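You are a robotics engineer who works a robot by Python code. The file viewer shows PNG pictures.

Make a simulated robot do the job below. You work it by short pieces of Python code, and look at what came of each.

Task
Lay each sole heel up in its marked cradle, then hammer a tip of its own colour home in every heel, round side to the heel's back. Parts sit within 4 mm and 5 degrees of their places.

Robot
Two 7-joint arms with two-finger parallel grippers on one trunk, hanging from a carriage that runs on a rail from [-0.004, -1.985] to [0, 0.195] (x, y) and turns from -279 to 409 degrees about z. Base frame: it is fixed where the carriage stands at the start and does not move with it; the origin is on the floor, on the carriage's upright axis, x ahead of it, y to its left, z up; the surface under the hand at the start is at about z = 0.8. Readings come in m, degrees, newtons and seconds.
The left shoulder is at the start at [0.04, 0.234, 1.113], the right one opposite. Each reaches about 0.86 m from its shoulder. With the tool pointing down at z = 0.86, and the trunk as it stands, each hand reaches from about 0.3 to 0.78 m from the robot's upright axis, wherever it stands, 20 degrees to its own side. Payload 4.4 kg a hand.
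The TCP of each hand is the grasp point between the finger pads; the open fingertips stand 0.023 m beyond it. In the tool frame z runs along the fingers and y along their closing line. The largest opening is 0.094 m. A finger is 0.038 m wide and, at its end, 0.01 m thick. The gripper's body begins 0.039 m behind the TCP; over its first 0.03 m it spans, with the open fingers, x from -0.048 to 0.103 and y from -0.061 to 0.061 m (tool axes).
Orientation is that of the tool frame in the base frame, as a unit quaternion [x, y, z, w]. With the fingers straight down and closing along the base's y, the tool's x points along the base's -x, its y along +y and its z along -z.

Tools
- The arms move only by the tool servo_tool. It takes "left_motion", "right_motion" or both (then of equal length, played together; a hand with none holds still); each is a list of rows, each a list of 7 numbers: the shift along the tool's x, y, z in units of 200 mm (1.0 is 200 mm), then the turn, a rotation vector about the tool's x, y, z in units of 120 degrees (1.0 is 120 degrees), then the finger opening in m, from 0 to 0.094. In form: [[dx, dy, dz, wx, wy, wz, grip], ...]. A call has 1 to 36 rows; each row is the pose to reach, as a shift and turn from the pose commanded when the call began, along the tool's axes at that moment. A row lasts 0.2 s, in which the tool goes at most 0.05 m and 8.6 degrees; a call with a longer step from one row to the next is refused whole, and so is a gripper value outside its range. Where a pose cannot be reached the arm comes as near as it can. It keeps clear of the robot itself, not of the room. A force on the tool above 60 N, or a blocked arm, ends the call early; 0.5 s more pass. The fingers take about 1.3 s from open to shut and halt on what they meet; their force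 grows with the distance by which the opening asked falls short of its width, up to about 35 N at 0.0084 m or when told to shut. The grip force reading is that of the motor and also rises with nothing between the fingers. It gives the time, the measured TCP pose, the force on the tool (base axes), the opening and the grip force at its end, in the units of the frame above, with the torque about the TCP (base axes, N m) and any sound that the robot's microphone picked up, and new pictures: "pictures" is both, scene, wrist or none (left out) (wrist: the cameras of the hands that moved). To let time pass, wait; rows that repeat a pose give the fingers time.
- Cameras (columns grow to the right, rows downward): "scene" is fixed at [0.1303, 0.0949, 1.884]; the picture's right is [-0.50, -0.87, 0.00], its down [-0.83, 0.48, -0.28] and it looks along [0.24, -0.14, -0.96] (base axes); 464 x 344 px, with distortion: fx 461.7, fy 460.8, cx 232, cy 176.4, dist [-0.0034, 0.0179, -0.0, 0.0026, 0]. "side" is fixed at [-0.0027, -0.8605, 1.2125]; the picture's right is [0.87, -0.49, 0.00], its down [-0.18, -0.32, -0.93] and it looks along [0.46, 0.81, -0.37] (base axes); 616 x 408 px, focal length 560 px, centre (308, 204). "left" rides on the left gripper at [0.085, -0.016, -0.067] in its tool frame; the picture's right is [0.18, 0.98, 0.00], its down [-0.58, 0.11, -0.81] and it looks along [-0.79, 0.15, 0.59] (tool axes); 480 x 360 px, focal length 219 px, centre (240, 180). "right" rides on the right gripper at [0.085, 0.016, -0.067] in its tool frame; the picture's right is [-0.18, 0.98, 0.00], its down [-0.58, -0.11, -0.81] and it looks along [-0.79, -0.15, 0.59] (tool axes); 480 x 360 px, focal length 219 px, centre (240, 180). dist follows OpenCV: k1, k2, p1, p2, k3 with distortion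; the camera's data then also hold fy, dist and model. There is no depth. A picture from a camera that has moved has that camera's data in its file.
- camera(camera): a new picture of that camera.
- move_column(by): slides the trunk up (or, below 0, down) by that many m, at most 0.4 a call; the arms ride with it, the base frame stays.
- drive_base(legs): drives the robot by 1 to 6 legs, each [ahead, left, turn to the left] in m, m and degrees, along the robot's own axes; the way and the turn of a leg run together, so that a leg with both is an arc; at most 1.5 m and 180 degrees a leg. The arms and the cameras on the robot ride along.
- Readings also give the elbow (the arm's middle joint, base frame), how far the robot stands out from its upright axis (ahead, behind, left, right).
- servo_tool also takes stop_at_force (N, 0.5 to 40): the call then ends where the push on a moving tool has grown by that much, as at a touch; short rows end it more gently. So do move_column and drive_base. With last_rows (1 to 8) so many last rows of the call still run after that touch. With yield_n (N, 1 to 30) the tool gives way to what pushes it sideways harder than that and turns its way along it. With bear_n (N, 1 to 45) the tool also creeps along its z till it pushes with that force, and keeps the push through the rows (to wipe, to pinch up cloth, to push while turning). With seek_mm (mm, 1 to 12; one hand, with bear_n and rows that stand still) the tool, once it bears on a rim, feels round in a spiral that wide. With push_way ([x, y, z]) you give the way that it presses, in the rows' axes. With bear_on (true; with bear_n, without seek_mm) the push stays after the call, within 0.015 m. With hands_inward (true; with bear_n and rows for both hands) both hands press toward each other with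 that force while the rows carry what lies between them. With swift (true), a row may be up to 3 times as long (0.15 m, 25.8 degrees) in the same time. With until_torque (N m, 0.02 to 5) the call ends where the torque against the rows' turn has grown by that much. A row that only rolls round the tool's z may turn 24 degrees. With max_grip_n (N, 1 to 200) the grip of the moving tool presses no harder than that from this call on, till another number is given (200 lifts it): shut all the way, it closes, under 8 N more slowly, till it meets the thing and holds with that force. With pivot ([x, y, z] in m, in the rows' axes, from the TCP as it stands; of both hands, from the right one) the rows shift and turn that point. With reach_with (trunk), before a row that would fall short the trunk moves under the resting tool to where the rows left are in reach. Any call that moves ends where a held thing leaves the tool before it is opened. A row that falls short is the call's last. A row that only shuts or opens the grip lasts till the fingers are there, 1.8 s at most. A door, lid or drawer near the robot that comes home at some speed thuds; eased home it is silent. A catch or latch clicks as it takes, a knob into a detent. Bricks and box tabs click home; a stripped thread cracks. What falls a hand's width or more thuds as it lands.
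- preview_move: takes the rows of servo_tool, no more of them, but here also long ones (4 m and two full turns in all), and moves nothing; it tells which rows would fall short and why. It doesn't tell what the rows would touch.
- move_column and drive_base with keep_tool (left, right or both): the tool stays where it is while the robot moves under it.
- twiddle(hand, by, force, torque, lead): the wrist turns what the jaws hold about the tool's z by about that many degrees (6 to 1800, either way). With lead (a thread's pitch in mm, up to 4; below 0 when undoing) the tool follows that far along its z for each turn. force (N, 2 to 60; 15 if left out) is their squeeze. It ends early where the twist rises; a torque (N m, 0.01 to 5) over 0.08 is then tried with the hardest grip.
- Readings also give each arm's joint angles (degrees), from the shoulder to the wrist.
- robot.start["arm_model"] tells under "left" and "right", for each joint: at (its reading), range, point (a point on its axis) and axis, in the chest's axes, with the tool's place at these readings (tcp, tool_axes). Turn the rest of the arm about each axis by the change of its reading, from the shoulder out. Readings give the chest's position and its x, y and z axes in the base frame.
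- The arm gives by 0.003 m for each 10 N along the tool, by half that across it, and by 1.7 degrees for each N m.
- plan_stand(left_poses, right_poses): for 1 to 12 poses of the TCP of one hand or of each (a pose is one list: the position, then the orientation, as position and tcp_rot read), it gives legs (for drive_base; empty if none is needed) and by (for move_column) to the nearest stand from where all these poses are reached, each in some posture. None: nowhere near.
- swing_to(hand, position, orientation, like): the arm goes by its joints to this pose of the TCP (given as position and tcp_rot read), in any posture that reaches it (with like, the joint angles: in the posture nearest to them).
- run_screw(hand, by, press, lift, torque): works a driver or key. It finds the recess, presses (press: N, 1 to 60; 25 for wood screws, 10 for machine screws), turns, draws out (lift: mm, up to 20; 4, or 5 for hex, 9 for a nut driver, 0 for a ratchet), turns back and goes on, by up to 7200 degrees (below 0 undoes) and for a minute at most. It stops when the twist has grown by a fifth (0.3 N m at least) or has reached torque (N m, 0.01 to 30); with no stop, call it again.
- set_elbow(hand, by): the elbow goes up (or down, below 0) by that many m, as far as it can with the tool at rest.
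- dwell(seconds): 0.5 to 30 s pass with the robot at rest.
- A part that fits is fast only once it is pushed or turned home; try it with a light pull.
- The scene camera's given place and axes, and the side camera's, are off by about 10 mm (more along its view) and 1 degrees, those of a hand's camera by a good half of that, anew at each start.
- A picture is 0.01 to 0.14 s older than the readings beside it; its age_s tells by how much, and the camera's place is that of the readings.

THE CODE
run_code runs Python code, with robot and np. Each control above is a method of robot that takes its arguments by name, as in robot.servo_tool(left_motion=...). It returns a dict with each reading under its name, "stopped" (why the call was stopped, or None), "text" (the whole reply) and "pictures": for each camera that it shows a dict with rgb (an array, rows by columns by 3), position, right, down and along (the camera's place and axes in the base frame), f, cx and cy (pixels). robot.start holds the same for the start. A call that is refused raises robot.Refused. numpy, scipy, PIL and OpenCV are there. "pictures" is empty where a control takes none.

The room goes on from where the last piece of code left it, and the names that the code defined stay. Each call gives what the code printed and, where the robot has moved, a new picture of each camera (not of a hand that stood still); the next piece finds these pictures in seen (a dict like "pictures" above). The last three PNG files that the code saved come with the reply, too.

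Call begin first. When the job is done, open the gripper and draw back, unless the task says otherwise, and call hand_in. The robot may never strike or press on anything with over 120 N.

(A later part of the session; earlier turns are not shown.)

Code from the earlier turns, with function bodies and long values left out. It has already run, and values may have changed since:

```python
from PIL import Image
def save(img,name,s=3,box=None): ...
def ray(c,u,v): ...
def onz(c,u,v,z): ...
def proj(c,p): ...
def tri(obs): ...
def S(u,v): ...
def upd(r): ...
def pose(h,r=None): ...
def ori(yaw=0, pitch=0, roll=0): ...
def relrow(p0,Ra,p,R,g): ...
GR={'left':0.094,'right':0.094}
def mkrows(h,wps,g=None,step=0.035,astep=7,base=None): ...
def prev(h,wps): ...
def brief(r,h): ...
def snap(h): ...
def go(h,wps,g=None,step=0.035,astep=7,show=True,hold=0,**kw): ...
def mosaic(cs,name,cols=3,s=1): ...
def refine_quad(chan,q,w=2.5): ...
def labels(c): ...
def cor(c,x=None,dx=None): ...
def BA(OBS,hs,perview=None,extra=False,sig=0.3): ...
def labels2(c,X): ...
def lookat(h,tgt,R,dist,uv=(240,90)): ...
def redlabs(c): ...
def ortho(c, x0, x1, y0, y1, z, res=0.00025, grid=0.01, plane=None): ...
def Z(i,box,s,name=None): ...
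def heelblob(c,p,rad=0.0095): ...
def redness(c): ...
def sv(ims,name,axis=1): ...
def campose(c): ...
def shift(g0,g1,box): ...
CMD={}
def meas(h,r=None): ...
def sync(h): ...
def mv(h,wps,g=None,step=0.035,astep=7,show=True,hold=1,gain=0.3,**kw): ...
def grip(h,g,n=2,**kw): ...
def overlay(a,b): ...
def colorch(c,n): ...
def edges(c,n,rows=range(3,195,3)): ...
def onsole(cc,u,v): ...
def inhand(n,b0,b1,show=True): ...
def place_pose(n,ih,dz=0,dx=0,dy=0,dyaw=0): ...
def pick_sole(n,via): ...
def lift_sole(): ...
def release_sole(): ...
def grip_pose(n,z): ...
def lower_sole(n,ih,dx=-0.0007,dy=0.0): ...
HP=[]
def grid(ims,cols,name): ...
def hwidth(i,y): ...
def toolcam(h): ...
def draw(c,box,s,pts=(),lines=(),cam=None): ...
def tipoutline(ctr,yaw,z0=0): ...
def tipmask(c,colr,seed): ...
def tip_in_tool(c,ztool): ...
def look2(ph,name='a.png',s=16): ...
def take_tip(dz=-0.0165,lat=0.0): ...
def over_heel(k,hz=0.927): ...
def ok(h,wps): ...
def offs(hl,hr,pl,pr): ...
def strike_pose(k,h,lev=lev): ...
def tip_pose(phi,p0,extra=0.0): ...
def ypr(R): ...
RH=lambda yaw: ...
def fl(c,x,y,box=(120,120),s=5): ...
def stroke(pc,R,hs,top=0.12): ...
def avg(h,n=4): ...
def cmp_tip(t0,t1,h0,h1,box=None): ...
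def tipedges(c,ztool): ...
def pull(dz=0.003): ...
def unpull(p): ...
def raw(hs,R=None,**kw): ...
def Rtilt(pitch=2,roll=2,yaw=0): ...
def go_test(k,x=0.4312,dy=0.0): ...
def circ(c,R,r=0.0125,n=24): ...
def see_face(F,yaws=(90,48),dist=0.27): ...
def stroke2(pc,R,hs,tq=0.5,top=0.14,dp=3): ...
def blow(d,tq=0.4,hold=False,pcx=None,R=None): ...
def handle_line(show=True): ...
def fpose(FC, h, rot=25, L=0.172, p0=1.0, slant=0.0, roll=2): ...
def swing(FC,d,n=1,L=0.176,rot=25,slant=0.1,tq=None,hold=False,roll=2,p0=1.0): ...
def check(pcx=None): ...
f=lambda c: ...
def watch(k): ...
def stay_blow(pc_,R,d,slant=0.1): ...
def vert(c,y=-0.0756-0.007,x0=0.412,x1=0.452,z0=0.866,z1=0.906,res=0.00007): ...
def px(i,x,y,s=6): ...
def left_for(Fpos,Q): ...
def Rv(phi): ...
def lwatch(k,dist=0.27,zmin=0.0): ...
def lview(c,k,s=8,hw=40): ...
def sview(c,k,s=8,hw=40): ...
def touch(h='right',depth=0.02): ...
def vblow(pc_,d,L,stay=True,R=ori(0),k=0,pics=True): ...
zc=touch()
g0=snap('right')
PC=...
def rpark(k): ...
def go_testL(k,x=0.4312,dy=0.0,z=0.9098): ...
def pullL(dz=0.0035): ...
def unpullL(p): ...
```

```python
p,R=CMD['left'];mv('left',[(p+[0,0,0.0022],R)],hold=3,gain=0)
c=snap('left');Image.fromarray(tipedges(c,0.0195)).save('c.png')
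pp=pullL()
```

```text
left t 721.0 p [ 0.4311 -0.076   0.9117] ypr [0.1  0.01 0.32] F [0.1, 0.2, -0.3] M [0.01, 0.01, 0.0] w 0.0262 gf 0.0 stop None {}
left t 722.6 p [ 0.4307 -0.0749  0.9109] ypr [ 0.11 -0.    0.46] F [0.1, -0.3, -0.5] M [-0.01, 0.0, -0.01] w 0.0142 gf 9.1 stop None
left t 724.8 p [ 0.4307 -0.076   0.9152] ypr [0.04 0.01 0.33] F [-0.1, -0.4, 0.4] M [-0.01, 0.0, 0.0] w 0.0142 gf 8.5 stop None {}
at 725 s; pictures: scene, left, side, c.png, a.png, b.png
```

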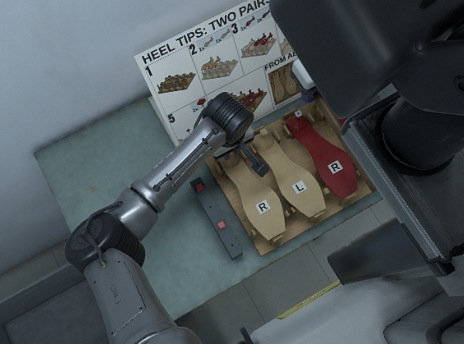

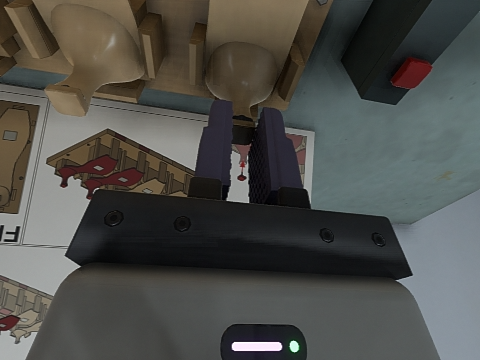

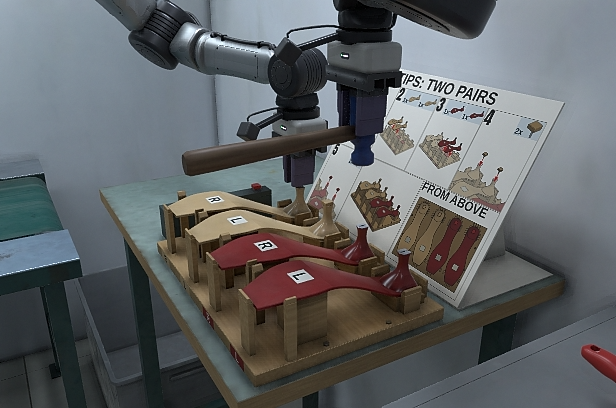

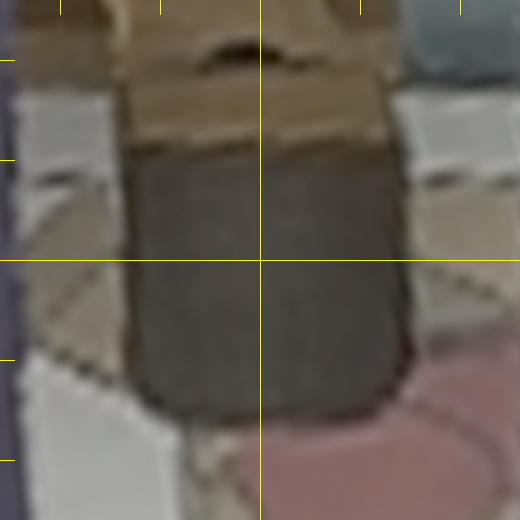

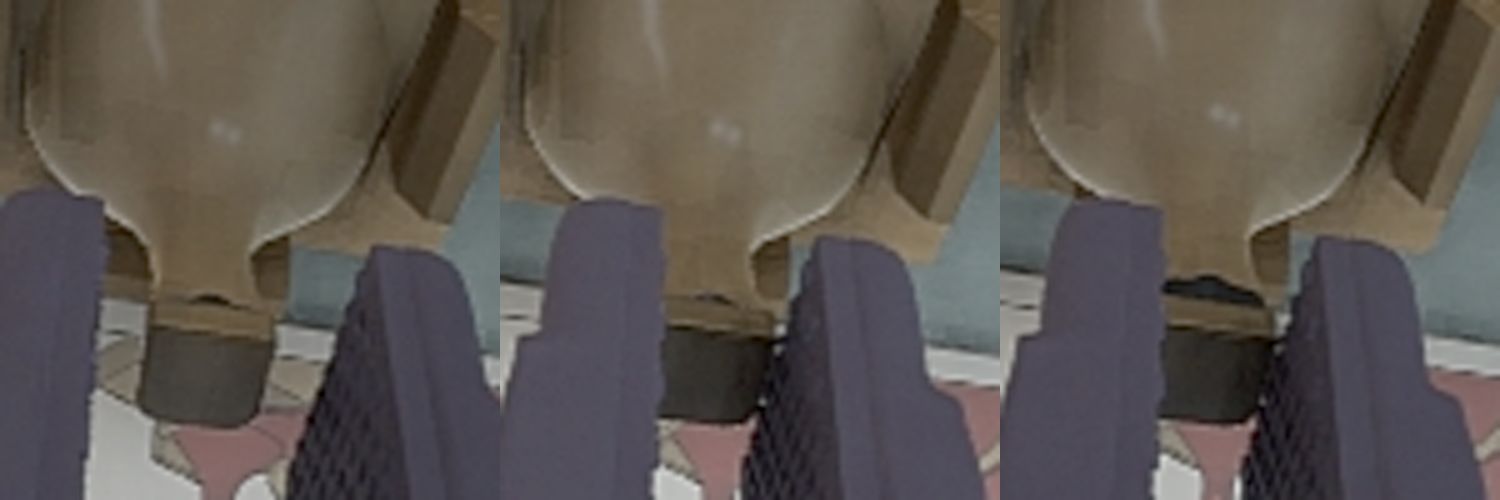

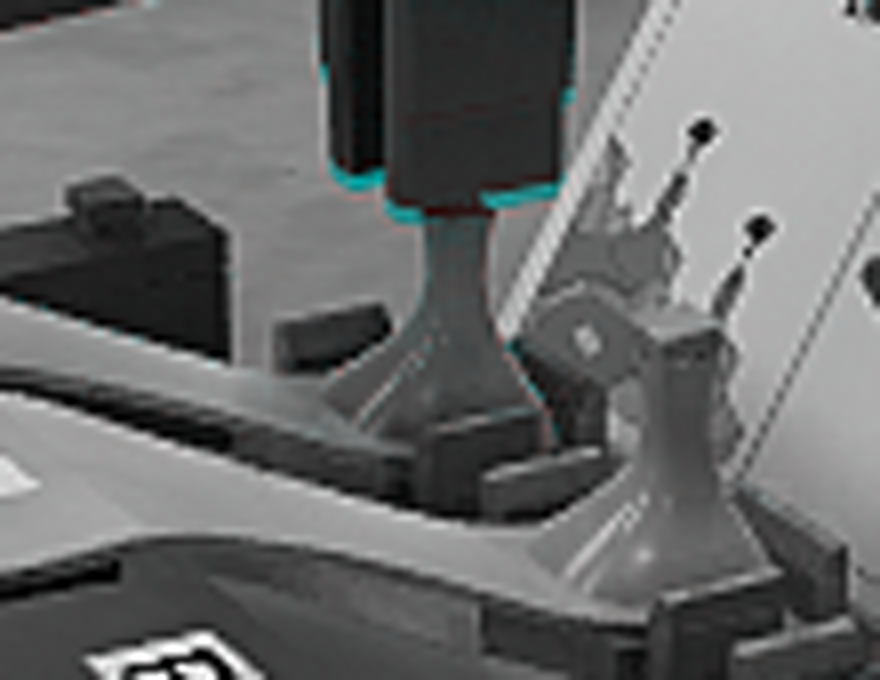

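```python
a=unpullL(pp);Image.fromarray(tipedges(a,0.0195)).save('c.png')
p,R=CMD['left'];mv('left',[([0.42,0.02,0.98],ori(-20,-5))],step=0.025);lwatch(0)
w=[([0.4322,-0.0756,1.03],ori(0)),([0.4318,-0.0756,0.966],ori(0))]
mv('right',w,step=0.02,hold=3)
zc=touch();print(zc)
lc=snap('left');sd=snap('side');sv([lview(lc,0,6,50),sview(sd,0,6,50)],'a.png')
```

```text
left t 727.2 p [ 0.4317 -0.0759  0.9118] ypr [ 0.04 -0.01  0.33] F [0.0, 0.0, 0.3] M [0.0, -0.01, -0.01] w 0.0142 gf 8.9 stop stopped in row 10 (left hand): the force on the tool changed by as much as was asked; the commanded pose now lies on the row's line, as far along as the tool got {}
left t 728.2 p [ 0.4318 -0.0755  0.9112] ypr [0.11 0.11 0.34] F [0.4, -0.1, -0.3] M [-0.02, 0.01, -0.03] w 0.0262 gf 0.1 stop None
left t 730.3 p [ 0.4317 -0.0766  0.9724] ypr [0.13 0.03 0.27] F [0.2, 1.1, 0.2] M [-0.01, 0.01, -0.03] w 0.0262 gf 0.1 stop None {}
left t 731.7 p [0.42   0.0184 0.9805] ypr [-19.89  -4.84  -0.17] F [0.2, -0.5, -0.1] M [0.0, -0.02, -0.01] w 0.0262 gf 0.0 stop None {}
[0.3891 0.0702 0.9694]
left t 734.5 p [0.3898 0.0702 0.9691] ypr [-80.27 -22.08   0.05] F [-0.1, -0.4, 0.0] M [-0.04, -0.01, 0.02] w 0.0936 gf 0.1 stop None {}
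right t 738.0 p [ 0.4323 -0.0763  0.9653] ypr [-0.01 -0.07  0.08] F [-0.4, -0.4, -4.6] M [0.0, -0.09, -0.03] w 0.0294 gf 35.1 stop None {}
right t 740.4 p [ 0.4329 -0.0767  0.9594] ypr [-0.   -0.04  0.07] F [-0.3, 0.2, -4.0] M [0.03, -0.04, -0.01] w 0.0294 gf 35.2 stop stopped in row 10 (right hand): the force on the tool changed by as much as was asked; the commanded pose now lies on the row's line, as far along as the tool got {}
[ 0.4329 -0.0767  0.9594]
at 740 s; pictures: scene, right, left, side, c.png, a.png
```

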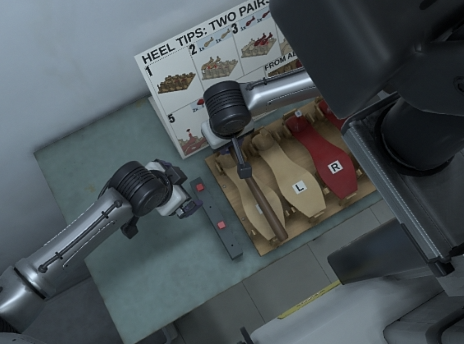

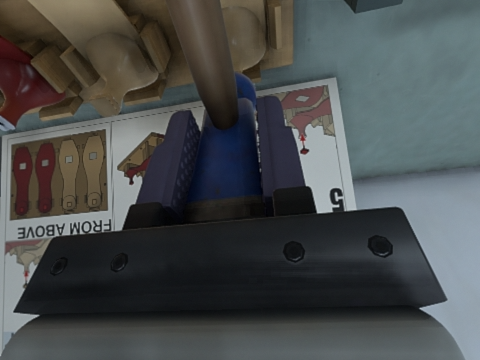

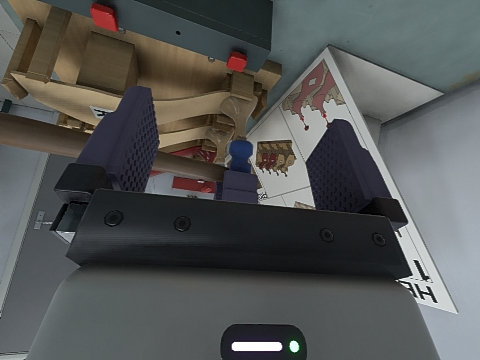

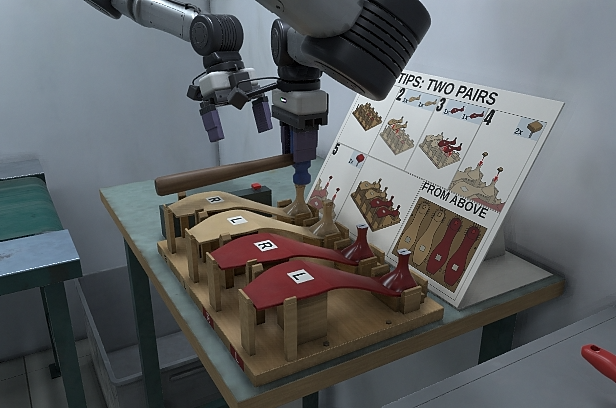

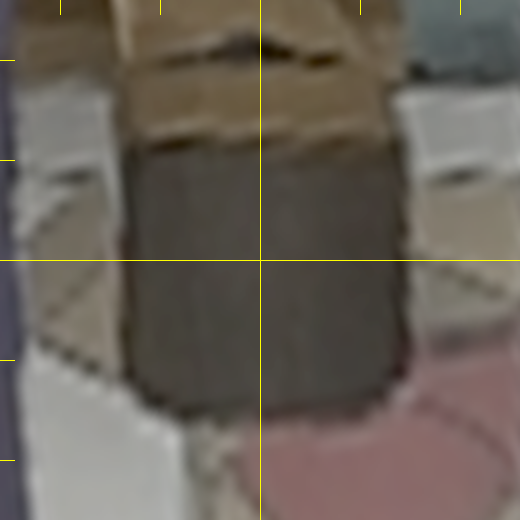

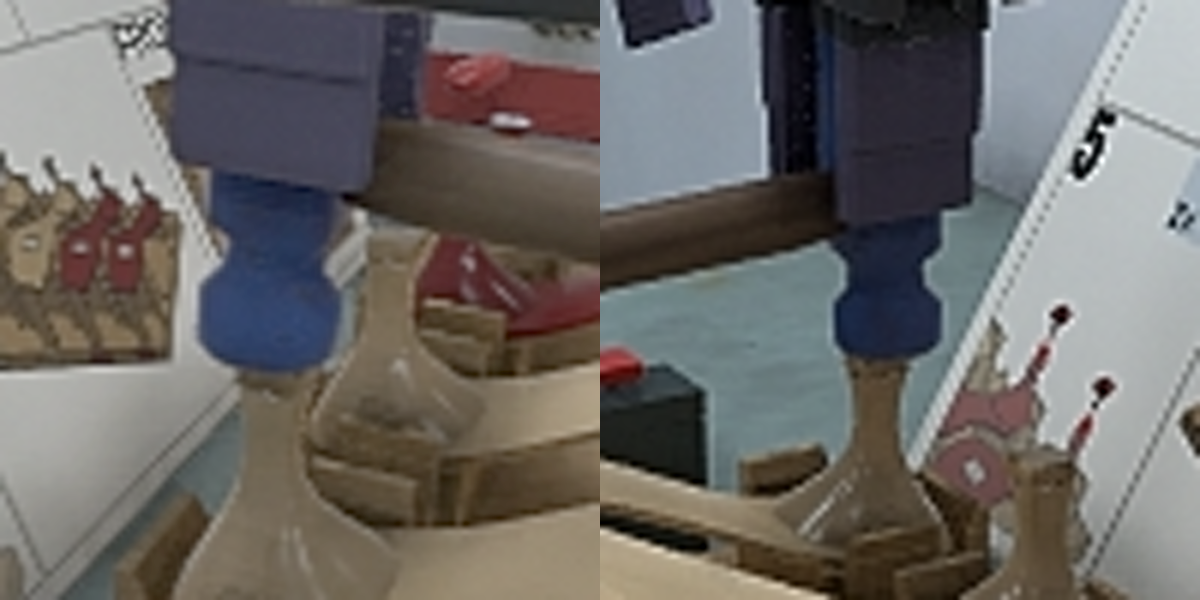

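```python
def vblow(pc_,d,L,stay=True,R=ori(0),k=0,pics=True,sl=(0.30,0.13)):
    a=pc_+[0,0,L-d];b=pc_+[-sl[0]*d,-sl[1]*d,-d]
    a=a+np.array([sl[0],sl[1],0])*(L-d)
    mv('right',[(a,R)],step=0.02,hold=2,show=False,gain=0)
    q0,Ra=CMD['right']
    seq=[b,b,b] if stay else [b,b,pc_+[0,0,0.03],pc_+[0,0,0.03]]
    r=upd(robot.servo_tool(right_motion=[relrow(q0,Ra,x,R,0.0) for x in seq],swift=True));brief(r,'right')
    ex=[l for l in r['text'].split('\n') if not l.startswith(('left','right','chest','time','trunk','robot x','stands'))]
    if ex: print(ex)
    if r['stopped']: sync('right')
    else: CMD['right']=(seq[-1],R)
    if pics:
        lc=snap('left');sd=snap('side');sv([lview(lc,k,6,50),sview(sd,k,6,50)],'a.png')
    if stay or r['stopped']: mv('right',[(pc_,R),(pc_+[0,0,0.03],R)],step=0.02,hold=2,gain=0,show=False)
    return r
RB=ori(0,3)
mv('right',[([0.4325,-0.0748,0.968],RB)],step=0.005,hold=3)
zc=touch();print(zc)
lc=snap('left');sd=snap('side');sv([lview(lc,0,6,50),sview(sd,0,6,50)],'c.png')
g0=snap('right')
PC=np.array([0.4325,-0.0748,zc[2]+0.0003]);mv('right',[(PC+[0,0,0.01],RB)],gain=0,show=False)
r=vblow(PC,0.022,0.05,R=RB)
g1=snap('right');Z({'rgb':overlay(g0['rgb'],g1['rgb'])},(130,0,330,230),4,'b.png')
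```

```text
right t 741.5 p [ 0.4301 -0.0735  0.9676] ypr [ 0.07  2.96 -0.17] F [0.3, 0.2, -4.8] M [-0.01, -0.1, 0.0] w 0.0294 gf 35.0 stop None {}
right t 744.9 p [ 0.4297 -0.0746  0.9598] ypr [ 0.04  2.91 -0.09] F [0.0, -0.5, -3.0] M [0.01, -0.03, 0.02] w 0.0294 gf 34.9 stop stopped in row 14 (right hand): the force on the tool changed by as much as was asked; the commanded pose now lies on the row's line, as far along as the tool got {}
[ 0.4297 -0.0746  0.9598]
right t 747.5 p [ 0.43   -0.0746  0.9519] ypr [0.1  2.98 0.58] F [-3.3, -0.1, 29.8] M [-0.07, 0.07, 0.0] w 0.029 gf 35.1 stop None
at 749 s; pictures: scene, right, side, c.png, a.png, b.png
```

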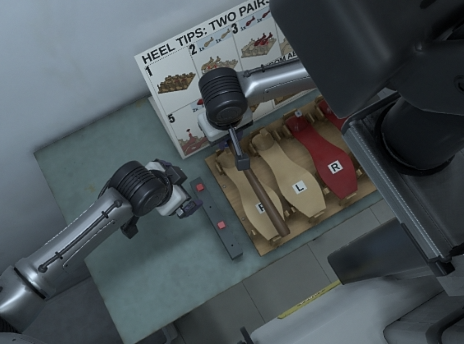

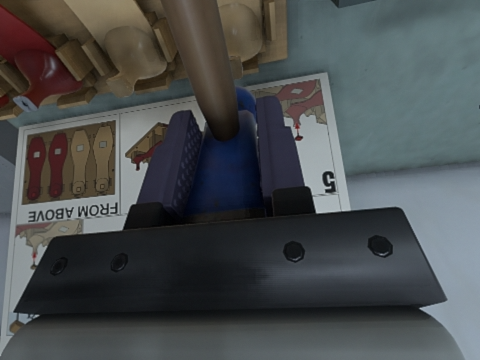

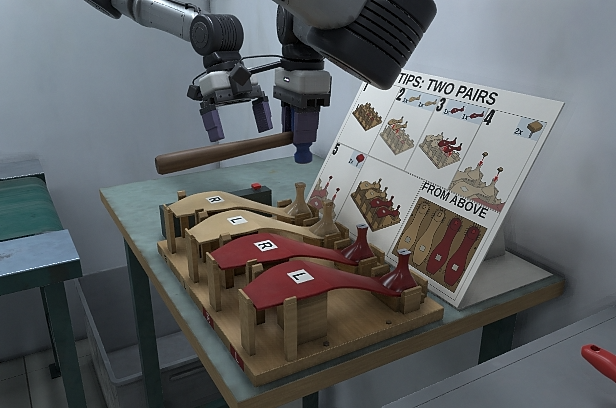

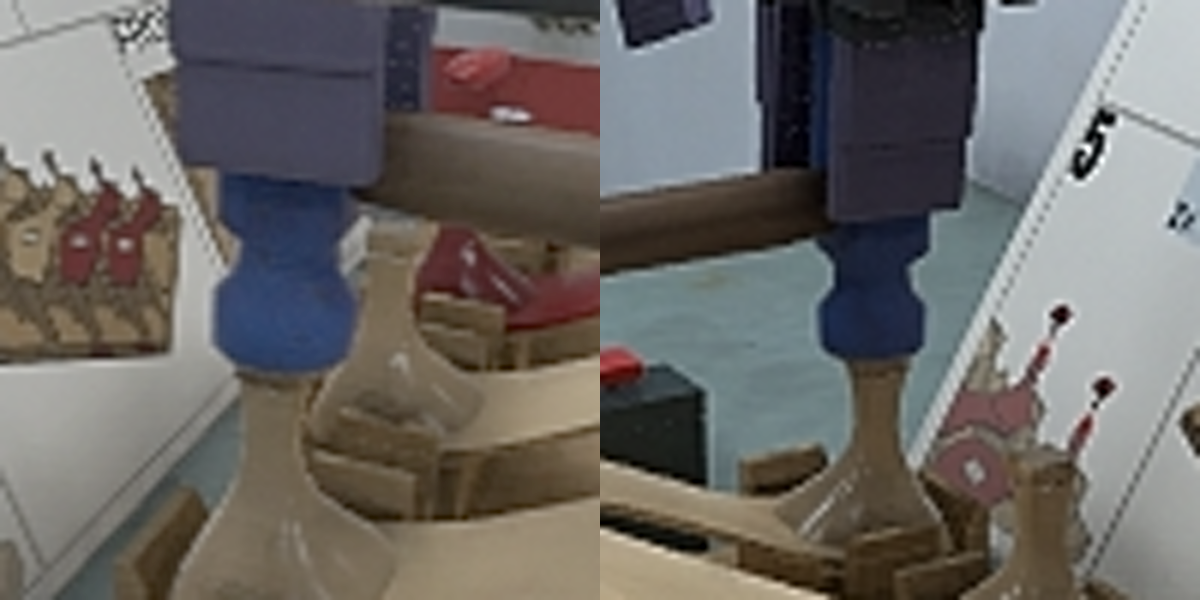

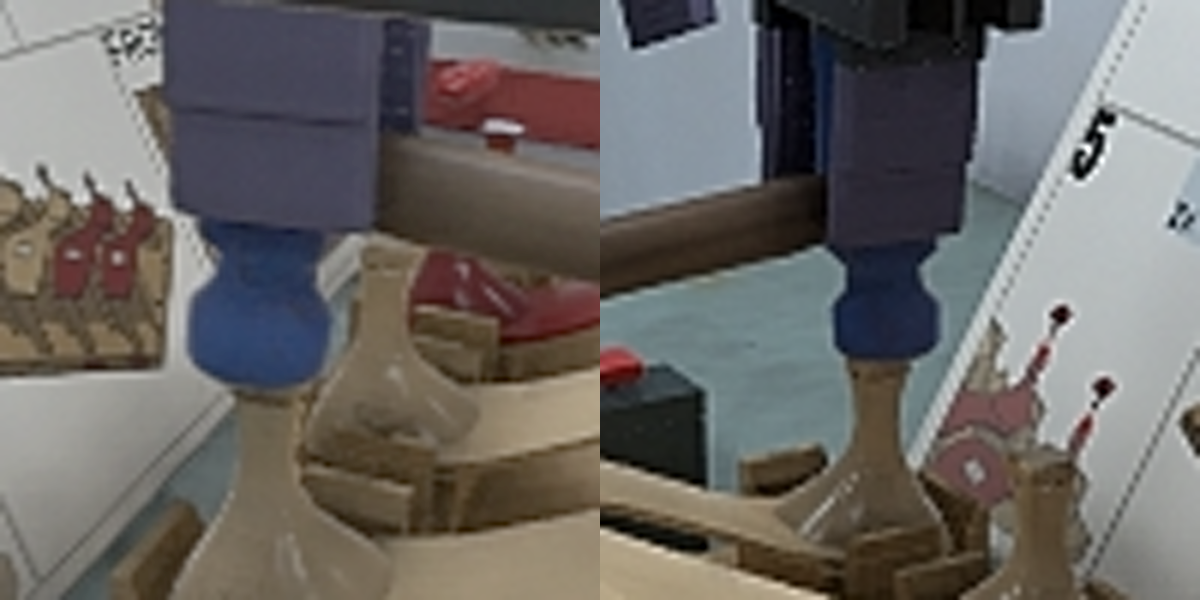

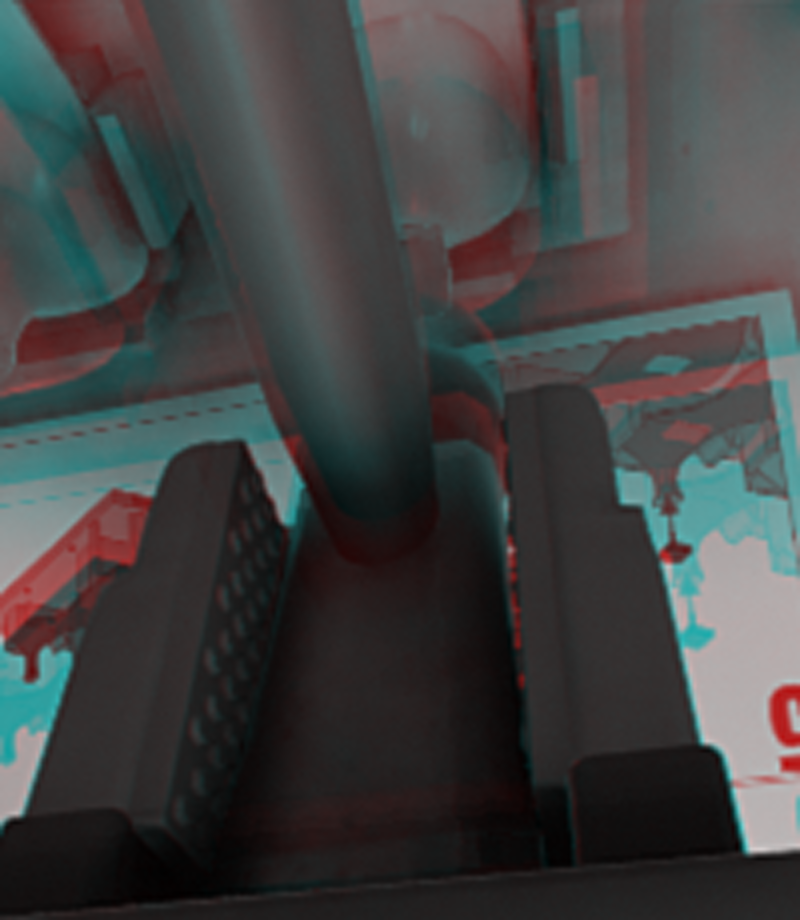

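```python
w=[([0.43,-0.08,1.04],RB),([0.40,-0.40,1.08],ori(0))]
if ok('right',w): mv('right',w,step=0.025,hold=1)
w=[([0.41,0.02,1.0],ori(-40,-5)),([0.42,-0.10,0.99],ori(0)),([0.44,-0.235,0.97],ori(0,12))]
print(ok('left',w))
v=lookat('left',HP[2],ori(0,25),0.13,(250,70));print(v[0],ok('left',w[:2]+[v]))
```

```text
right t 752.6 p [ 0.4007 -0.399   1.0783] ypr [-0.1   0.16  0.03] F [0.3, 1.0, -5.3] M [-0.01, -0.05, 0.04] w 0.0289 gf 34.9 stop None {}
True
left hand would fall short: row 3 (row 3: joint 2 at its end (1 is at the shoulder); short by 0.034 m and 5.0 degrees; the last pose is in reach with the trunk moved by -0.15 m; with reach_with the robot looks for a place from which the rows are in reach)
[ 0.4766 -0.262   0.9167] False
at 753 s; pictures: scene, right, side
```

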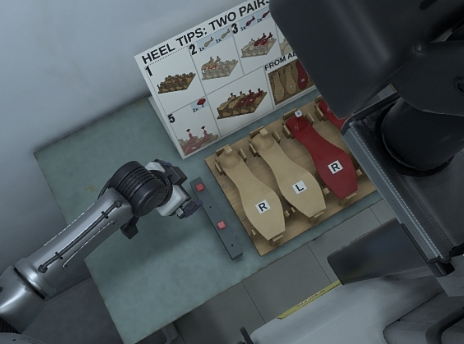

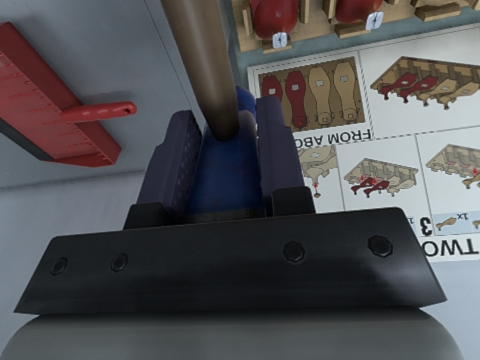

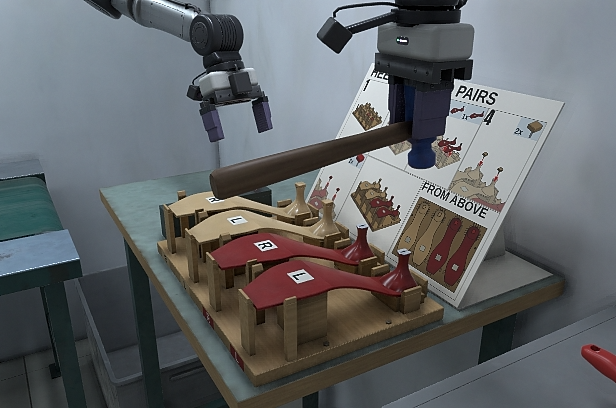

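```python
w=[([0.41,0.02,1.0],ori(-40,-5)),([0.42,-0.10,0.99],ori(0)),([0.44,-0.225,0.97],ori(0,5)),([0.445,-0.228,0.935],ori(0,8))]
if ok('left',w): mv('left',w,g=0.094,step=0.02,hold=3)
c1=avg('left') if False else snap('left')
a=ortho(c1,0.4315-0.015,0.4315+0.015,-0.262-0.015,-0.262+0.015,0.885,0.00005,grid=0.005)
b=ortho(c1,0.431-0.015,0.431+0.015,-0.1675-0.015,-0.1675+0.015,0.8895,0.00005,grid=0.005)
sv([a,b],'a.png');Z(c1,(0,0,480,360),3,'b.png')
```

```text
left t 757.8 p [ 0.4433 -0.2284  0.935 ] ypr [-0.05  8.06 -0.15] F [-0.5, -0.2, 0.1] M [-0.01, -0.02, -0.02] w 0.0936 gf 0.0 stop None {}
Traceback (most recent call last):
  File "code142", line 6, in <module>
    sv([a,b],'a.png');Z(c1,(0,0,480,360),3,'b.png')
    ~~^^^^^^^^^^^^^^^
  File "code25", line 3, in sv
    Image.fromarray(np.concatenate(ims,axis)).save(name)
                    ~~~~~~~~~~~~~~^^^^^^^^^^
ValueError: all the input array dimensions except for the concatenation axis must match exactly, but along dimension 0, the array at index 0 has size 601 and the array at index 1 has size 600
at 758 s; pictures: scene, left, side
```

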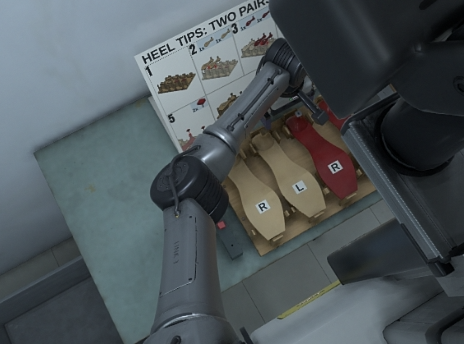

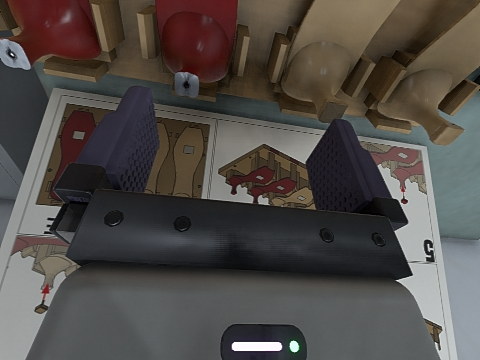

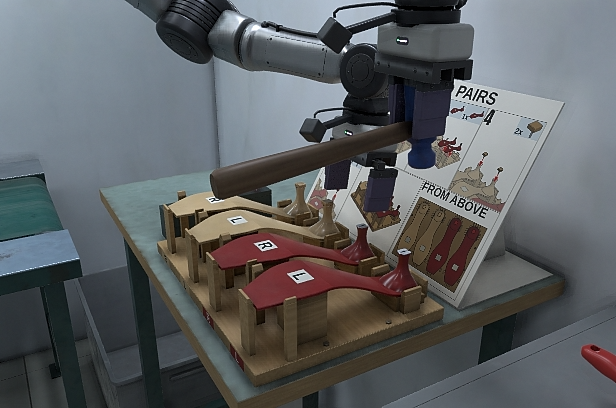

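```python
G_=lambda im,g=0.7:(255*(im/255)**g).astype(np.uint8)
sv([G_(a[:600,:600]),G_(b[:600,:600])],'a.png');Image.fromarray(G_(Z(c1,(130,20,370,140),7))).save('b.png')
```

```text
at 758 s; pictures: a.png, b.png
```

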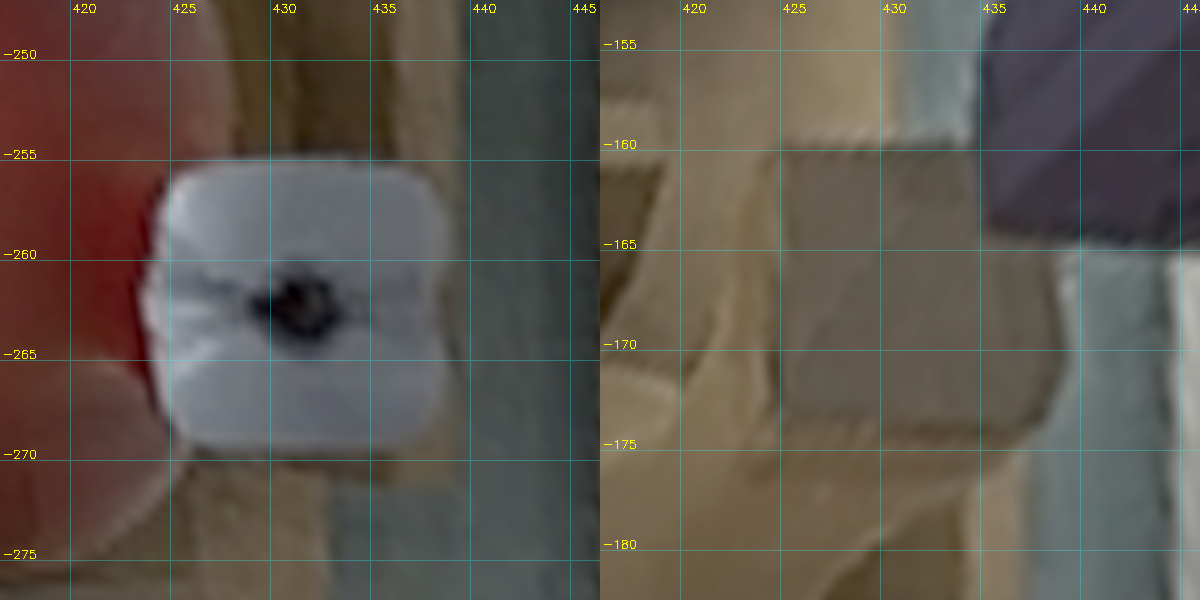

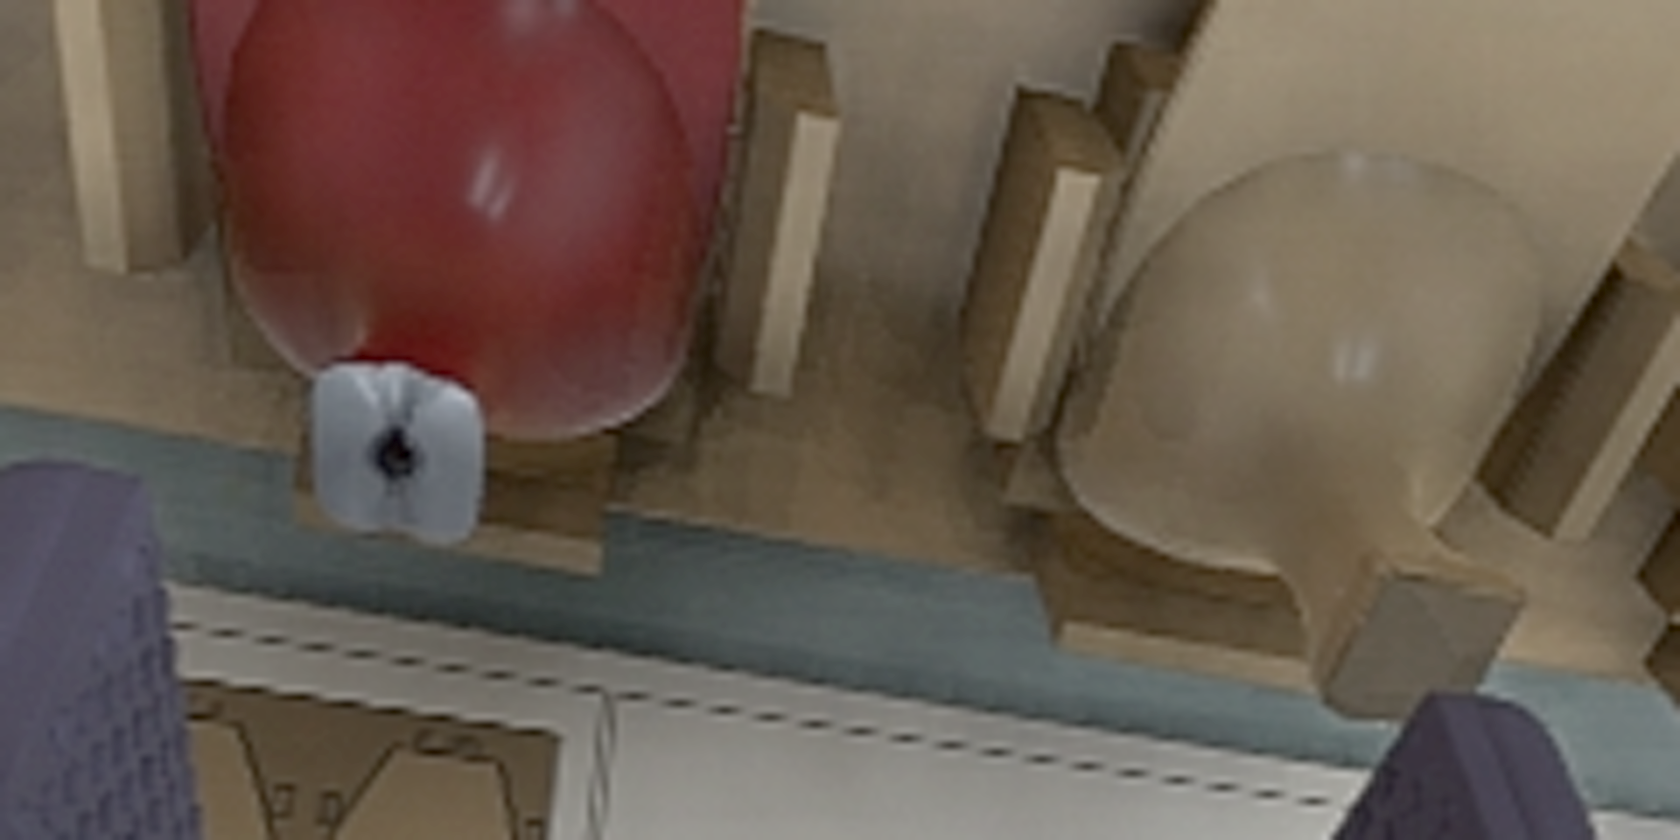

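```python
mv('left',[([0.435,-0.22,0.98],ori(0))],step=0.02)
def go_testL(k,x=0.4315,dy=0.0,z=0.9116,via=True):
    y=HP[k][1]+dy-0.0004
    w=([([0.41,y+0.10,0.98],ori(-50,-8))] if via else [])+[([x,y,0.975],ori(0)),([x,y,0.93],ori(0))]
    if not ok('left',w): return
    mv('left',w,g=0.026,step=0.02,hold=5)
    r=mv('left',[([x,y,z],ori(0))],step=0.002,stop_at_force=3,hold=3,gain=0)
    c=snap('left');Image.fromarray(tipedges(c,0.0195)).save('c.png');return c
c=go_testL(0,via=False)
```

```text
left t 759.0 p [ 0.4354 -0.2216  0.9798] ypr [-0.03  0.17 -0.08] F [0.4, -0.2, 0.6] M [0.02, -0.01, 0.03] w 0.0936 gf 0.0 stop None {}
left t 762.7 p [ 0.431  -0.0767  0.9293] ypr [-0.01  0.13 -0.05] F [-0.1, -0.3, -0.5] M [0.02, 0.01, -0.02] w 0.0423 gf 0.0 stop None {}
left t 765.7 p [ 0.4317 -0.0767  0.9124] ypr [-0.11  0.28 -0.04] F [-0.5, -0.9, 0.2] M [0.0, -0.03, -0.03] w 0.0262 gf 0.1 stop None {}
at 766 s; pictures: scene, left, side, c.png
```

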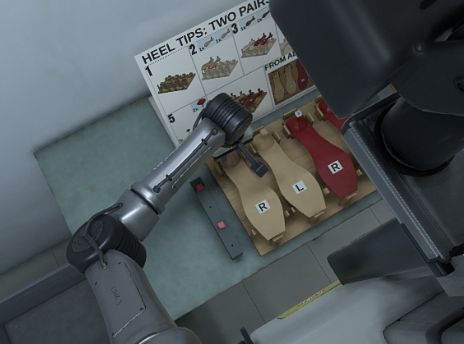

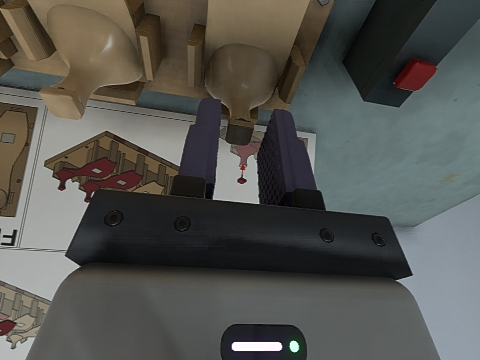

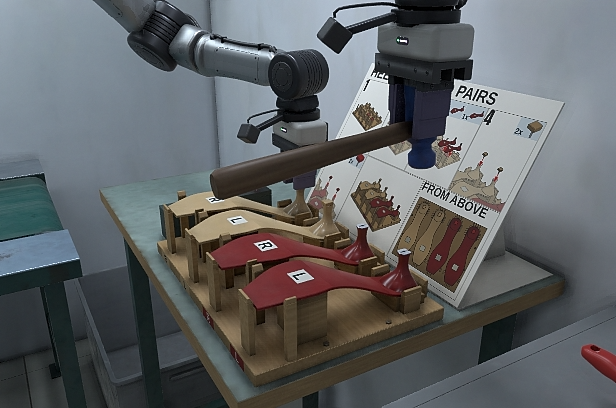

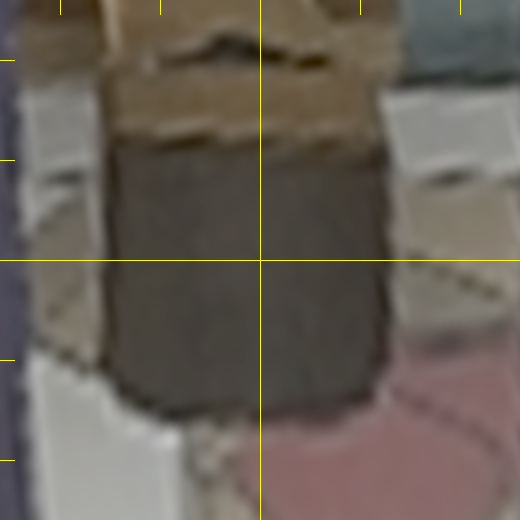

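```python
p,R=CMD['left'];mv('left',[(p+[0,-0.001,0],R)],hold=3,gain=0)
pp=pullL()
```

```text
left t 766.6 p [ 0.432  -0.0767  0.9114] ypr [-0.06  0.21  0.07] F [0.0, 0.4, -0.5] M [-0.04, -0.04, 0.03] w 0.0262 gf 0.0 stop None {}
left t 768.8 p [ 0.4319 -0.0768  0.9115] ypr [-0.11 -0.23  0.  ] F [-1.5, 0.8, 0.6] M [0.03, 0.05, -0.01] w 0.0143 gf 9.0 stop None
left t 771.0 p [ 0.4324 -0.0768  0.9149] ypr [-0.09 -0.09 -0.16] F [-0.4, -0.5, -0.7] M [0.0, 0.04, -0.03] w 0.0143 gf 9.1 stop None {}
at 771 s; pictures: scene, left, side, a.png, b.png
```

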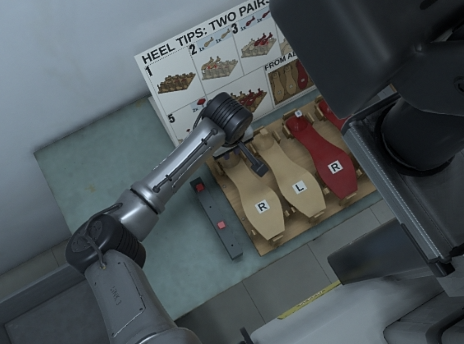

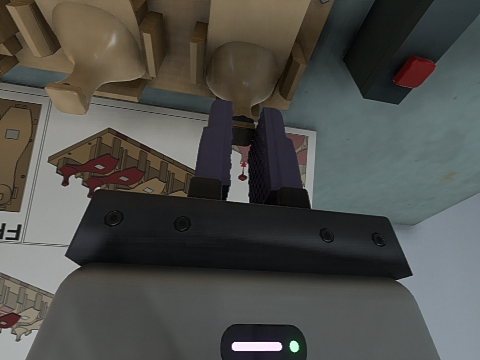

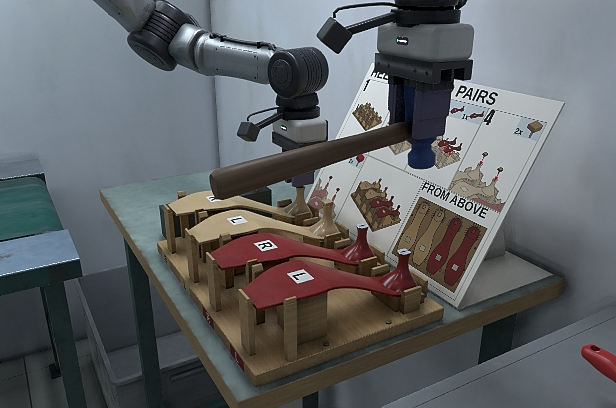

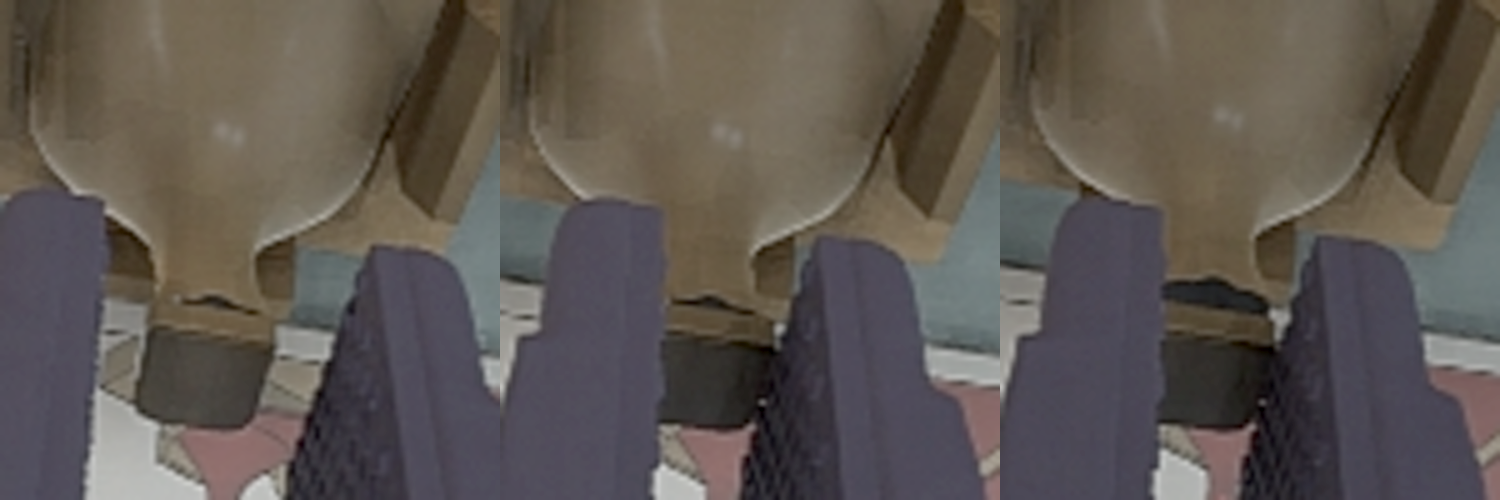

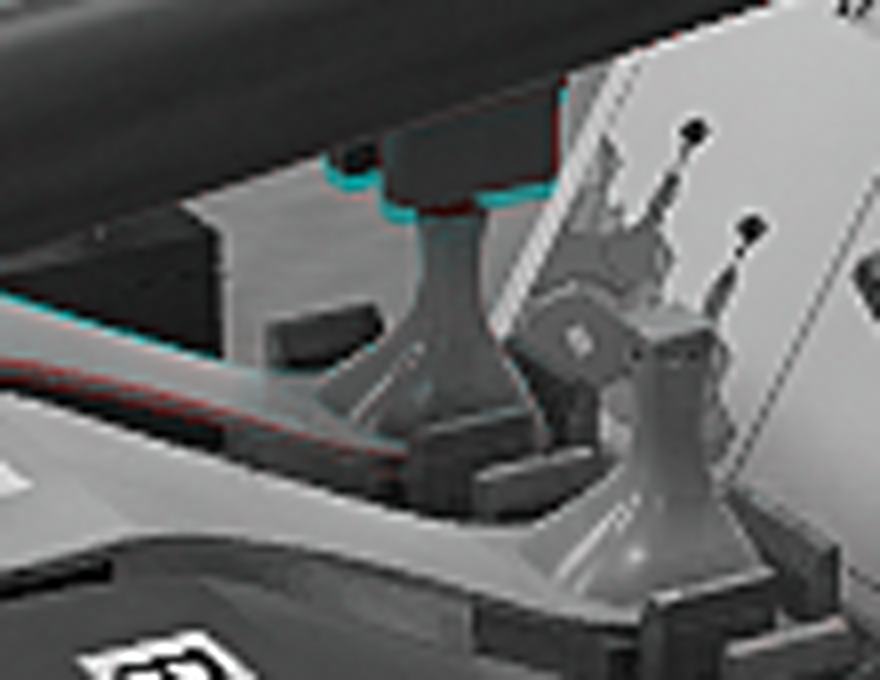

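```python
a=unpullL(pp);Image.fromarray(tipedges(a,0.0195)).save('c.png')
mv('left',[([0.42,0.02,1.0],ori(0)),([0.38,0.12,1.12],ori(0))],step=0.025,hold=3)
def timed(h,vecs,nh=8,g=None):
    q0,Ra=CMD[h];g=GR[h] if g is None else g
    rows=[relrow(q0,Ra,q0+np.array(v),Ra,g) for v in vecs];rows+=rows[-1:]*nh
    t0=upd(robot.dwell(seconds=0.5))['time']
    r=upd(robot.servo_tool(**{h+'_motion':rows},swift=True));CMD[h]=(q0+np.array(vecs[-1]),Ra)
    print(vecs,'rows',round(0.2*len(rows),2),'dt',round(r['time']-t0,2),r['stopped'],r[h+'_position'])
for L in(0.03,0.08,0.148):
    timed('left',[[0,0,-L],[0,0,0]])
timed('left',[[0,0,-0.148],[0,0,0]]*3)
```

```text
left t 773.0 p [ 0.432  -0.077   0.9126] ypr [-0.09 -0.1  -0.07] F [-1.4, 0.8, -0.5] M [0.03, 0.07, -0.02] w 0.0143 gf 10.0 stop stopped in row 7 (left hand): the force on the tool changed by as much as was asked; the commanded pose now lies on the row's line, as far along as the tool got {}
left t 774.1 p [ 0.4325 -0.0769  0.9144] ypr [-0.11 -0.23  0.  ] F [0.1, -0.4, -0.4] M [-0.02, 0.0, -0.02] w 0.0261 gf 0.1 stop None
left t 776.2 p [ 0.432  -0.0764  0.9732] ypr [-0.1  -0.12 -0.14] F [-0.4, 0.4, -0.4] M [0.01, 0.0, 0.04] w 0.0261 gf 0.0 stop None {}
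left t 779.4 p [0.3797 0.1196 1.121 ] ypr [-0.08 -0.14 -0.06] F [-1.0, -0.2, -0.4] M [0.0, 0.0, 0.01] w 0.0261 gf 0.1 stop None {}
[[0, 0, -0.03], [0, 0, 0]] rows 2.0 dt 2.1 None [0.3805, 0.1199, 1.1215]
[[0, 0, -0.08], [0, 0, 0]] rows 2.0 dt 2.1 None [0.3798, 0.119, 1.1223]
[[0, 0, -0.148], [0, 0, 0]] rows 2.0 dt 2.1 None [0.3816, 0.1187, 1.1213]
[[0, 0, -0.148], [0, 0, 0], [0, 0, -0.148], [0, 0, 0], [0, 0, -0.148], [0, 0, 0]] rows 2.8 dt 2.9 None [0.382, 0.1191, 1.1205]
at 791 s; pictures: scene, left, side, c.png
```

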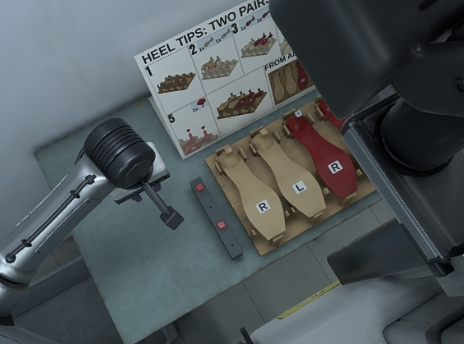

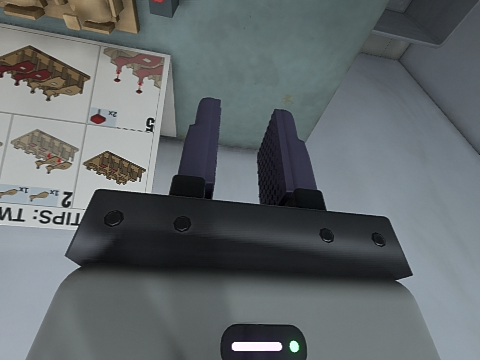

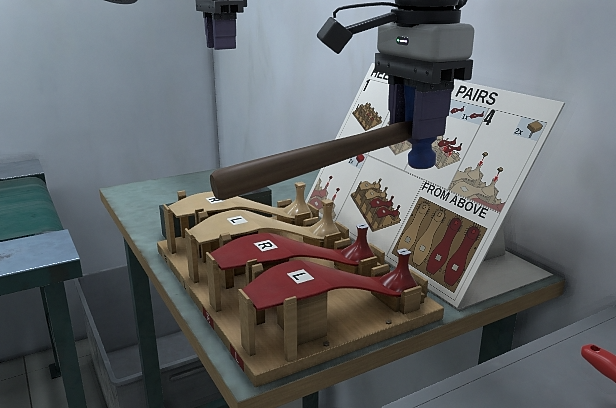

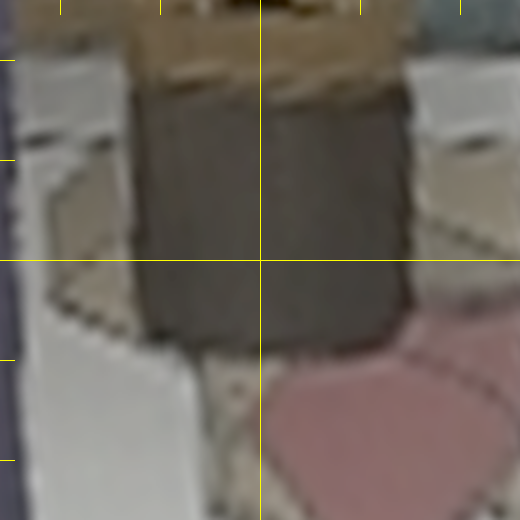

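```python
lwatch(0)
RB=ori(0,7)
w=[([0.43,-0.2,1.06],RB),([0.4325,-0.0755,1.03],RB),([0.4325,-0.0755,0.962],RB)]
if ok('right',w): mv('right',w,step=0.02,hold=3)
lc=snap('left');sd=snap('side');sv([lview(lc,0,8,40),sview(sd,0,8,40)],'a.png');Z(sd,(130,80,350,240),5,'b.png')
```

```text
[0.3891 0.0702 0.9694]
left t 794.4 p [0.3896 0.0708 0.97  ] ypr [-80.   -21.96  -0.19] F [-0.3, 1.4, -0.7] M [-0.01, 0.05, 0.0] w 0.0943 gf 0.0 stop None {}
right t 799.4 p [ 0.4334 -0.0748  0.9609] ypr [-0.32  7.22 -0.12] F [0.0, 0.0, -5.4] M [0.02, -0.08, 0.01] w 0.0289 gf 35.0 stop None {}
at 799 s; pictures: scene, right, left, side, a.png, b.png
```

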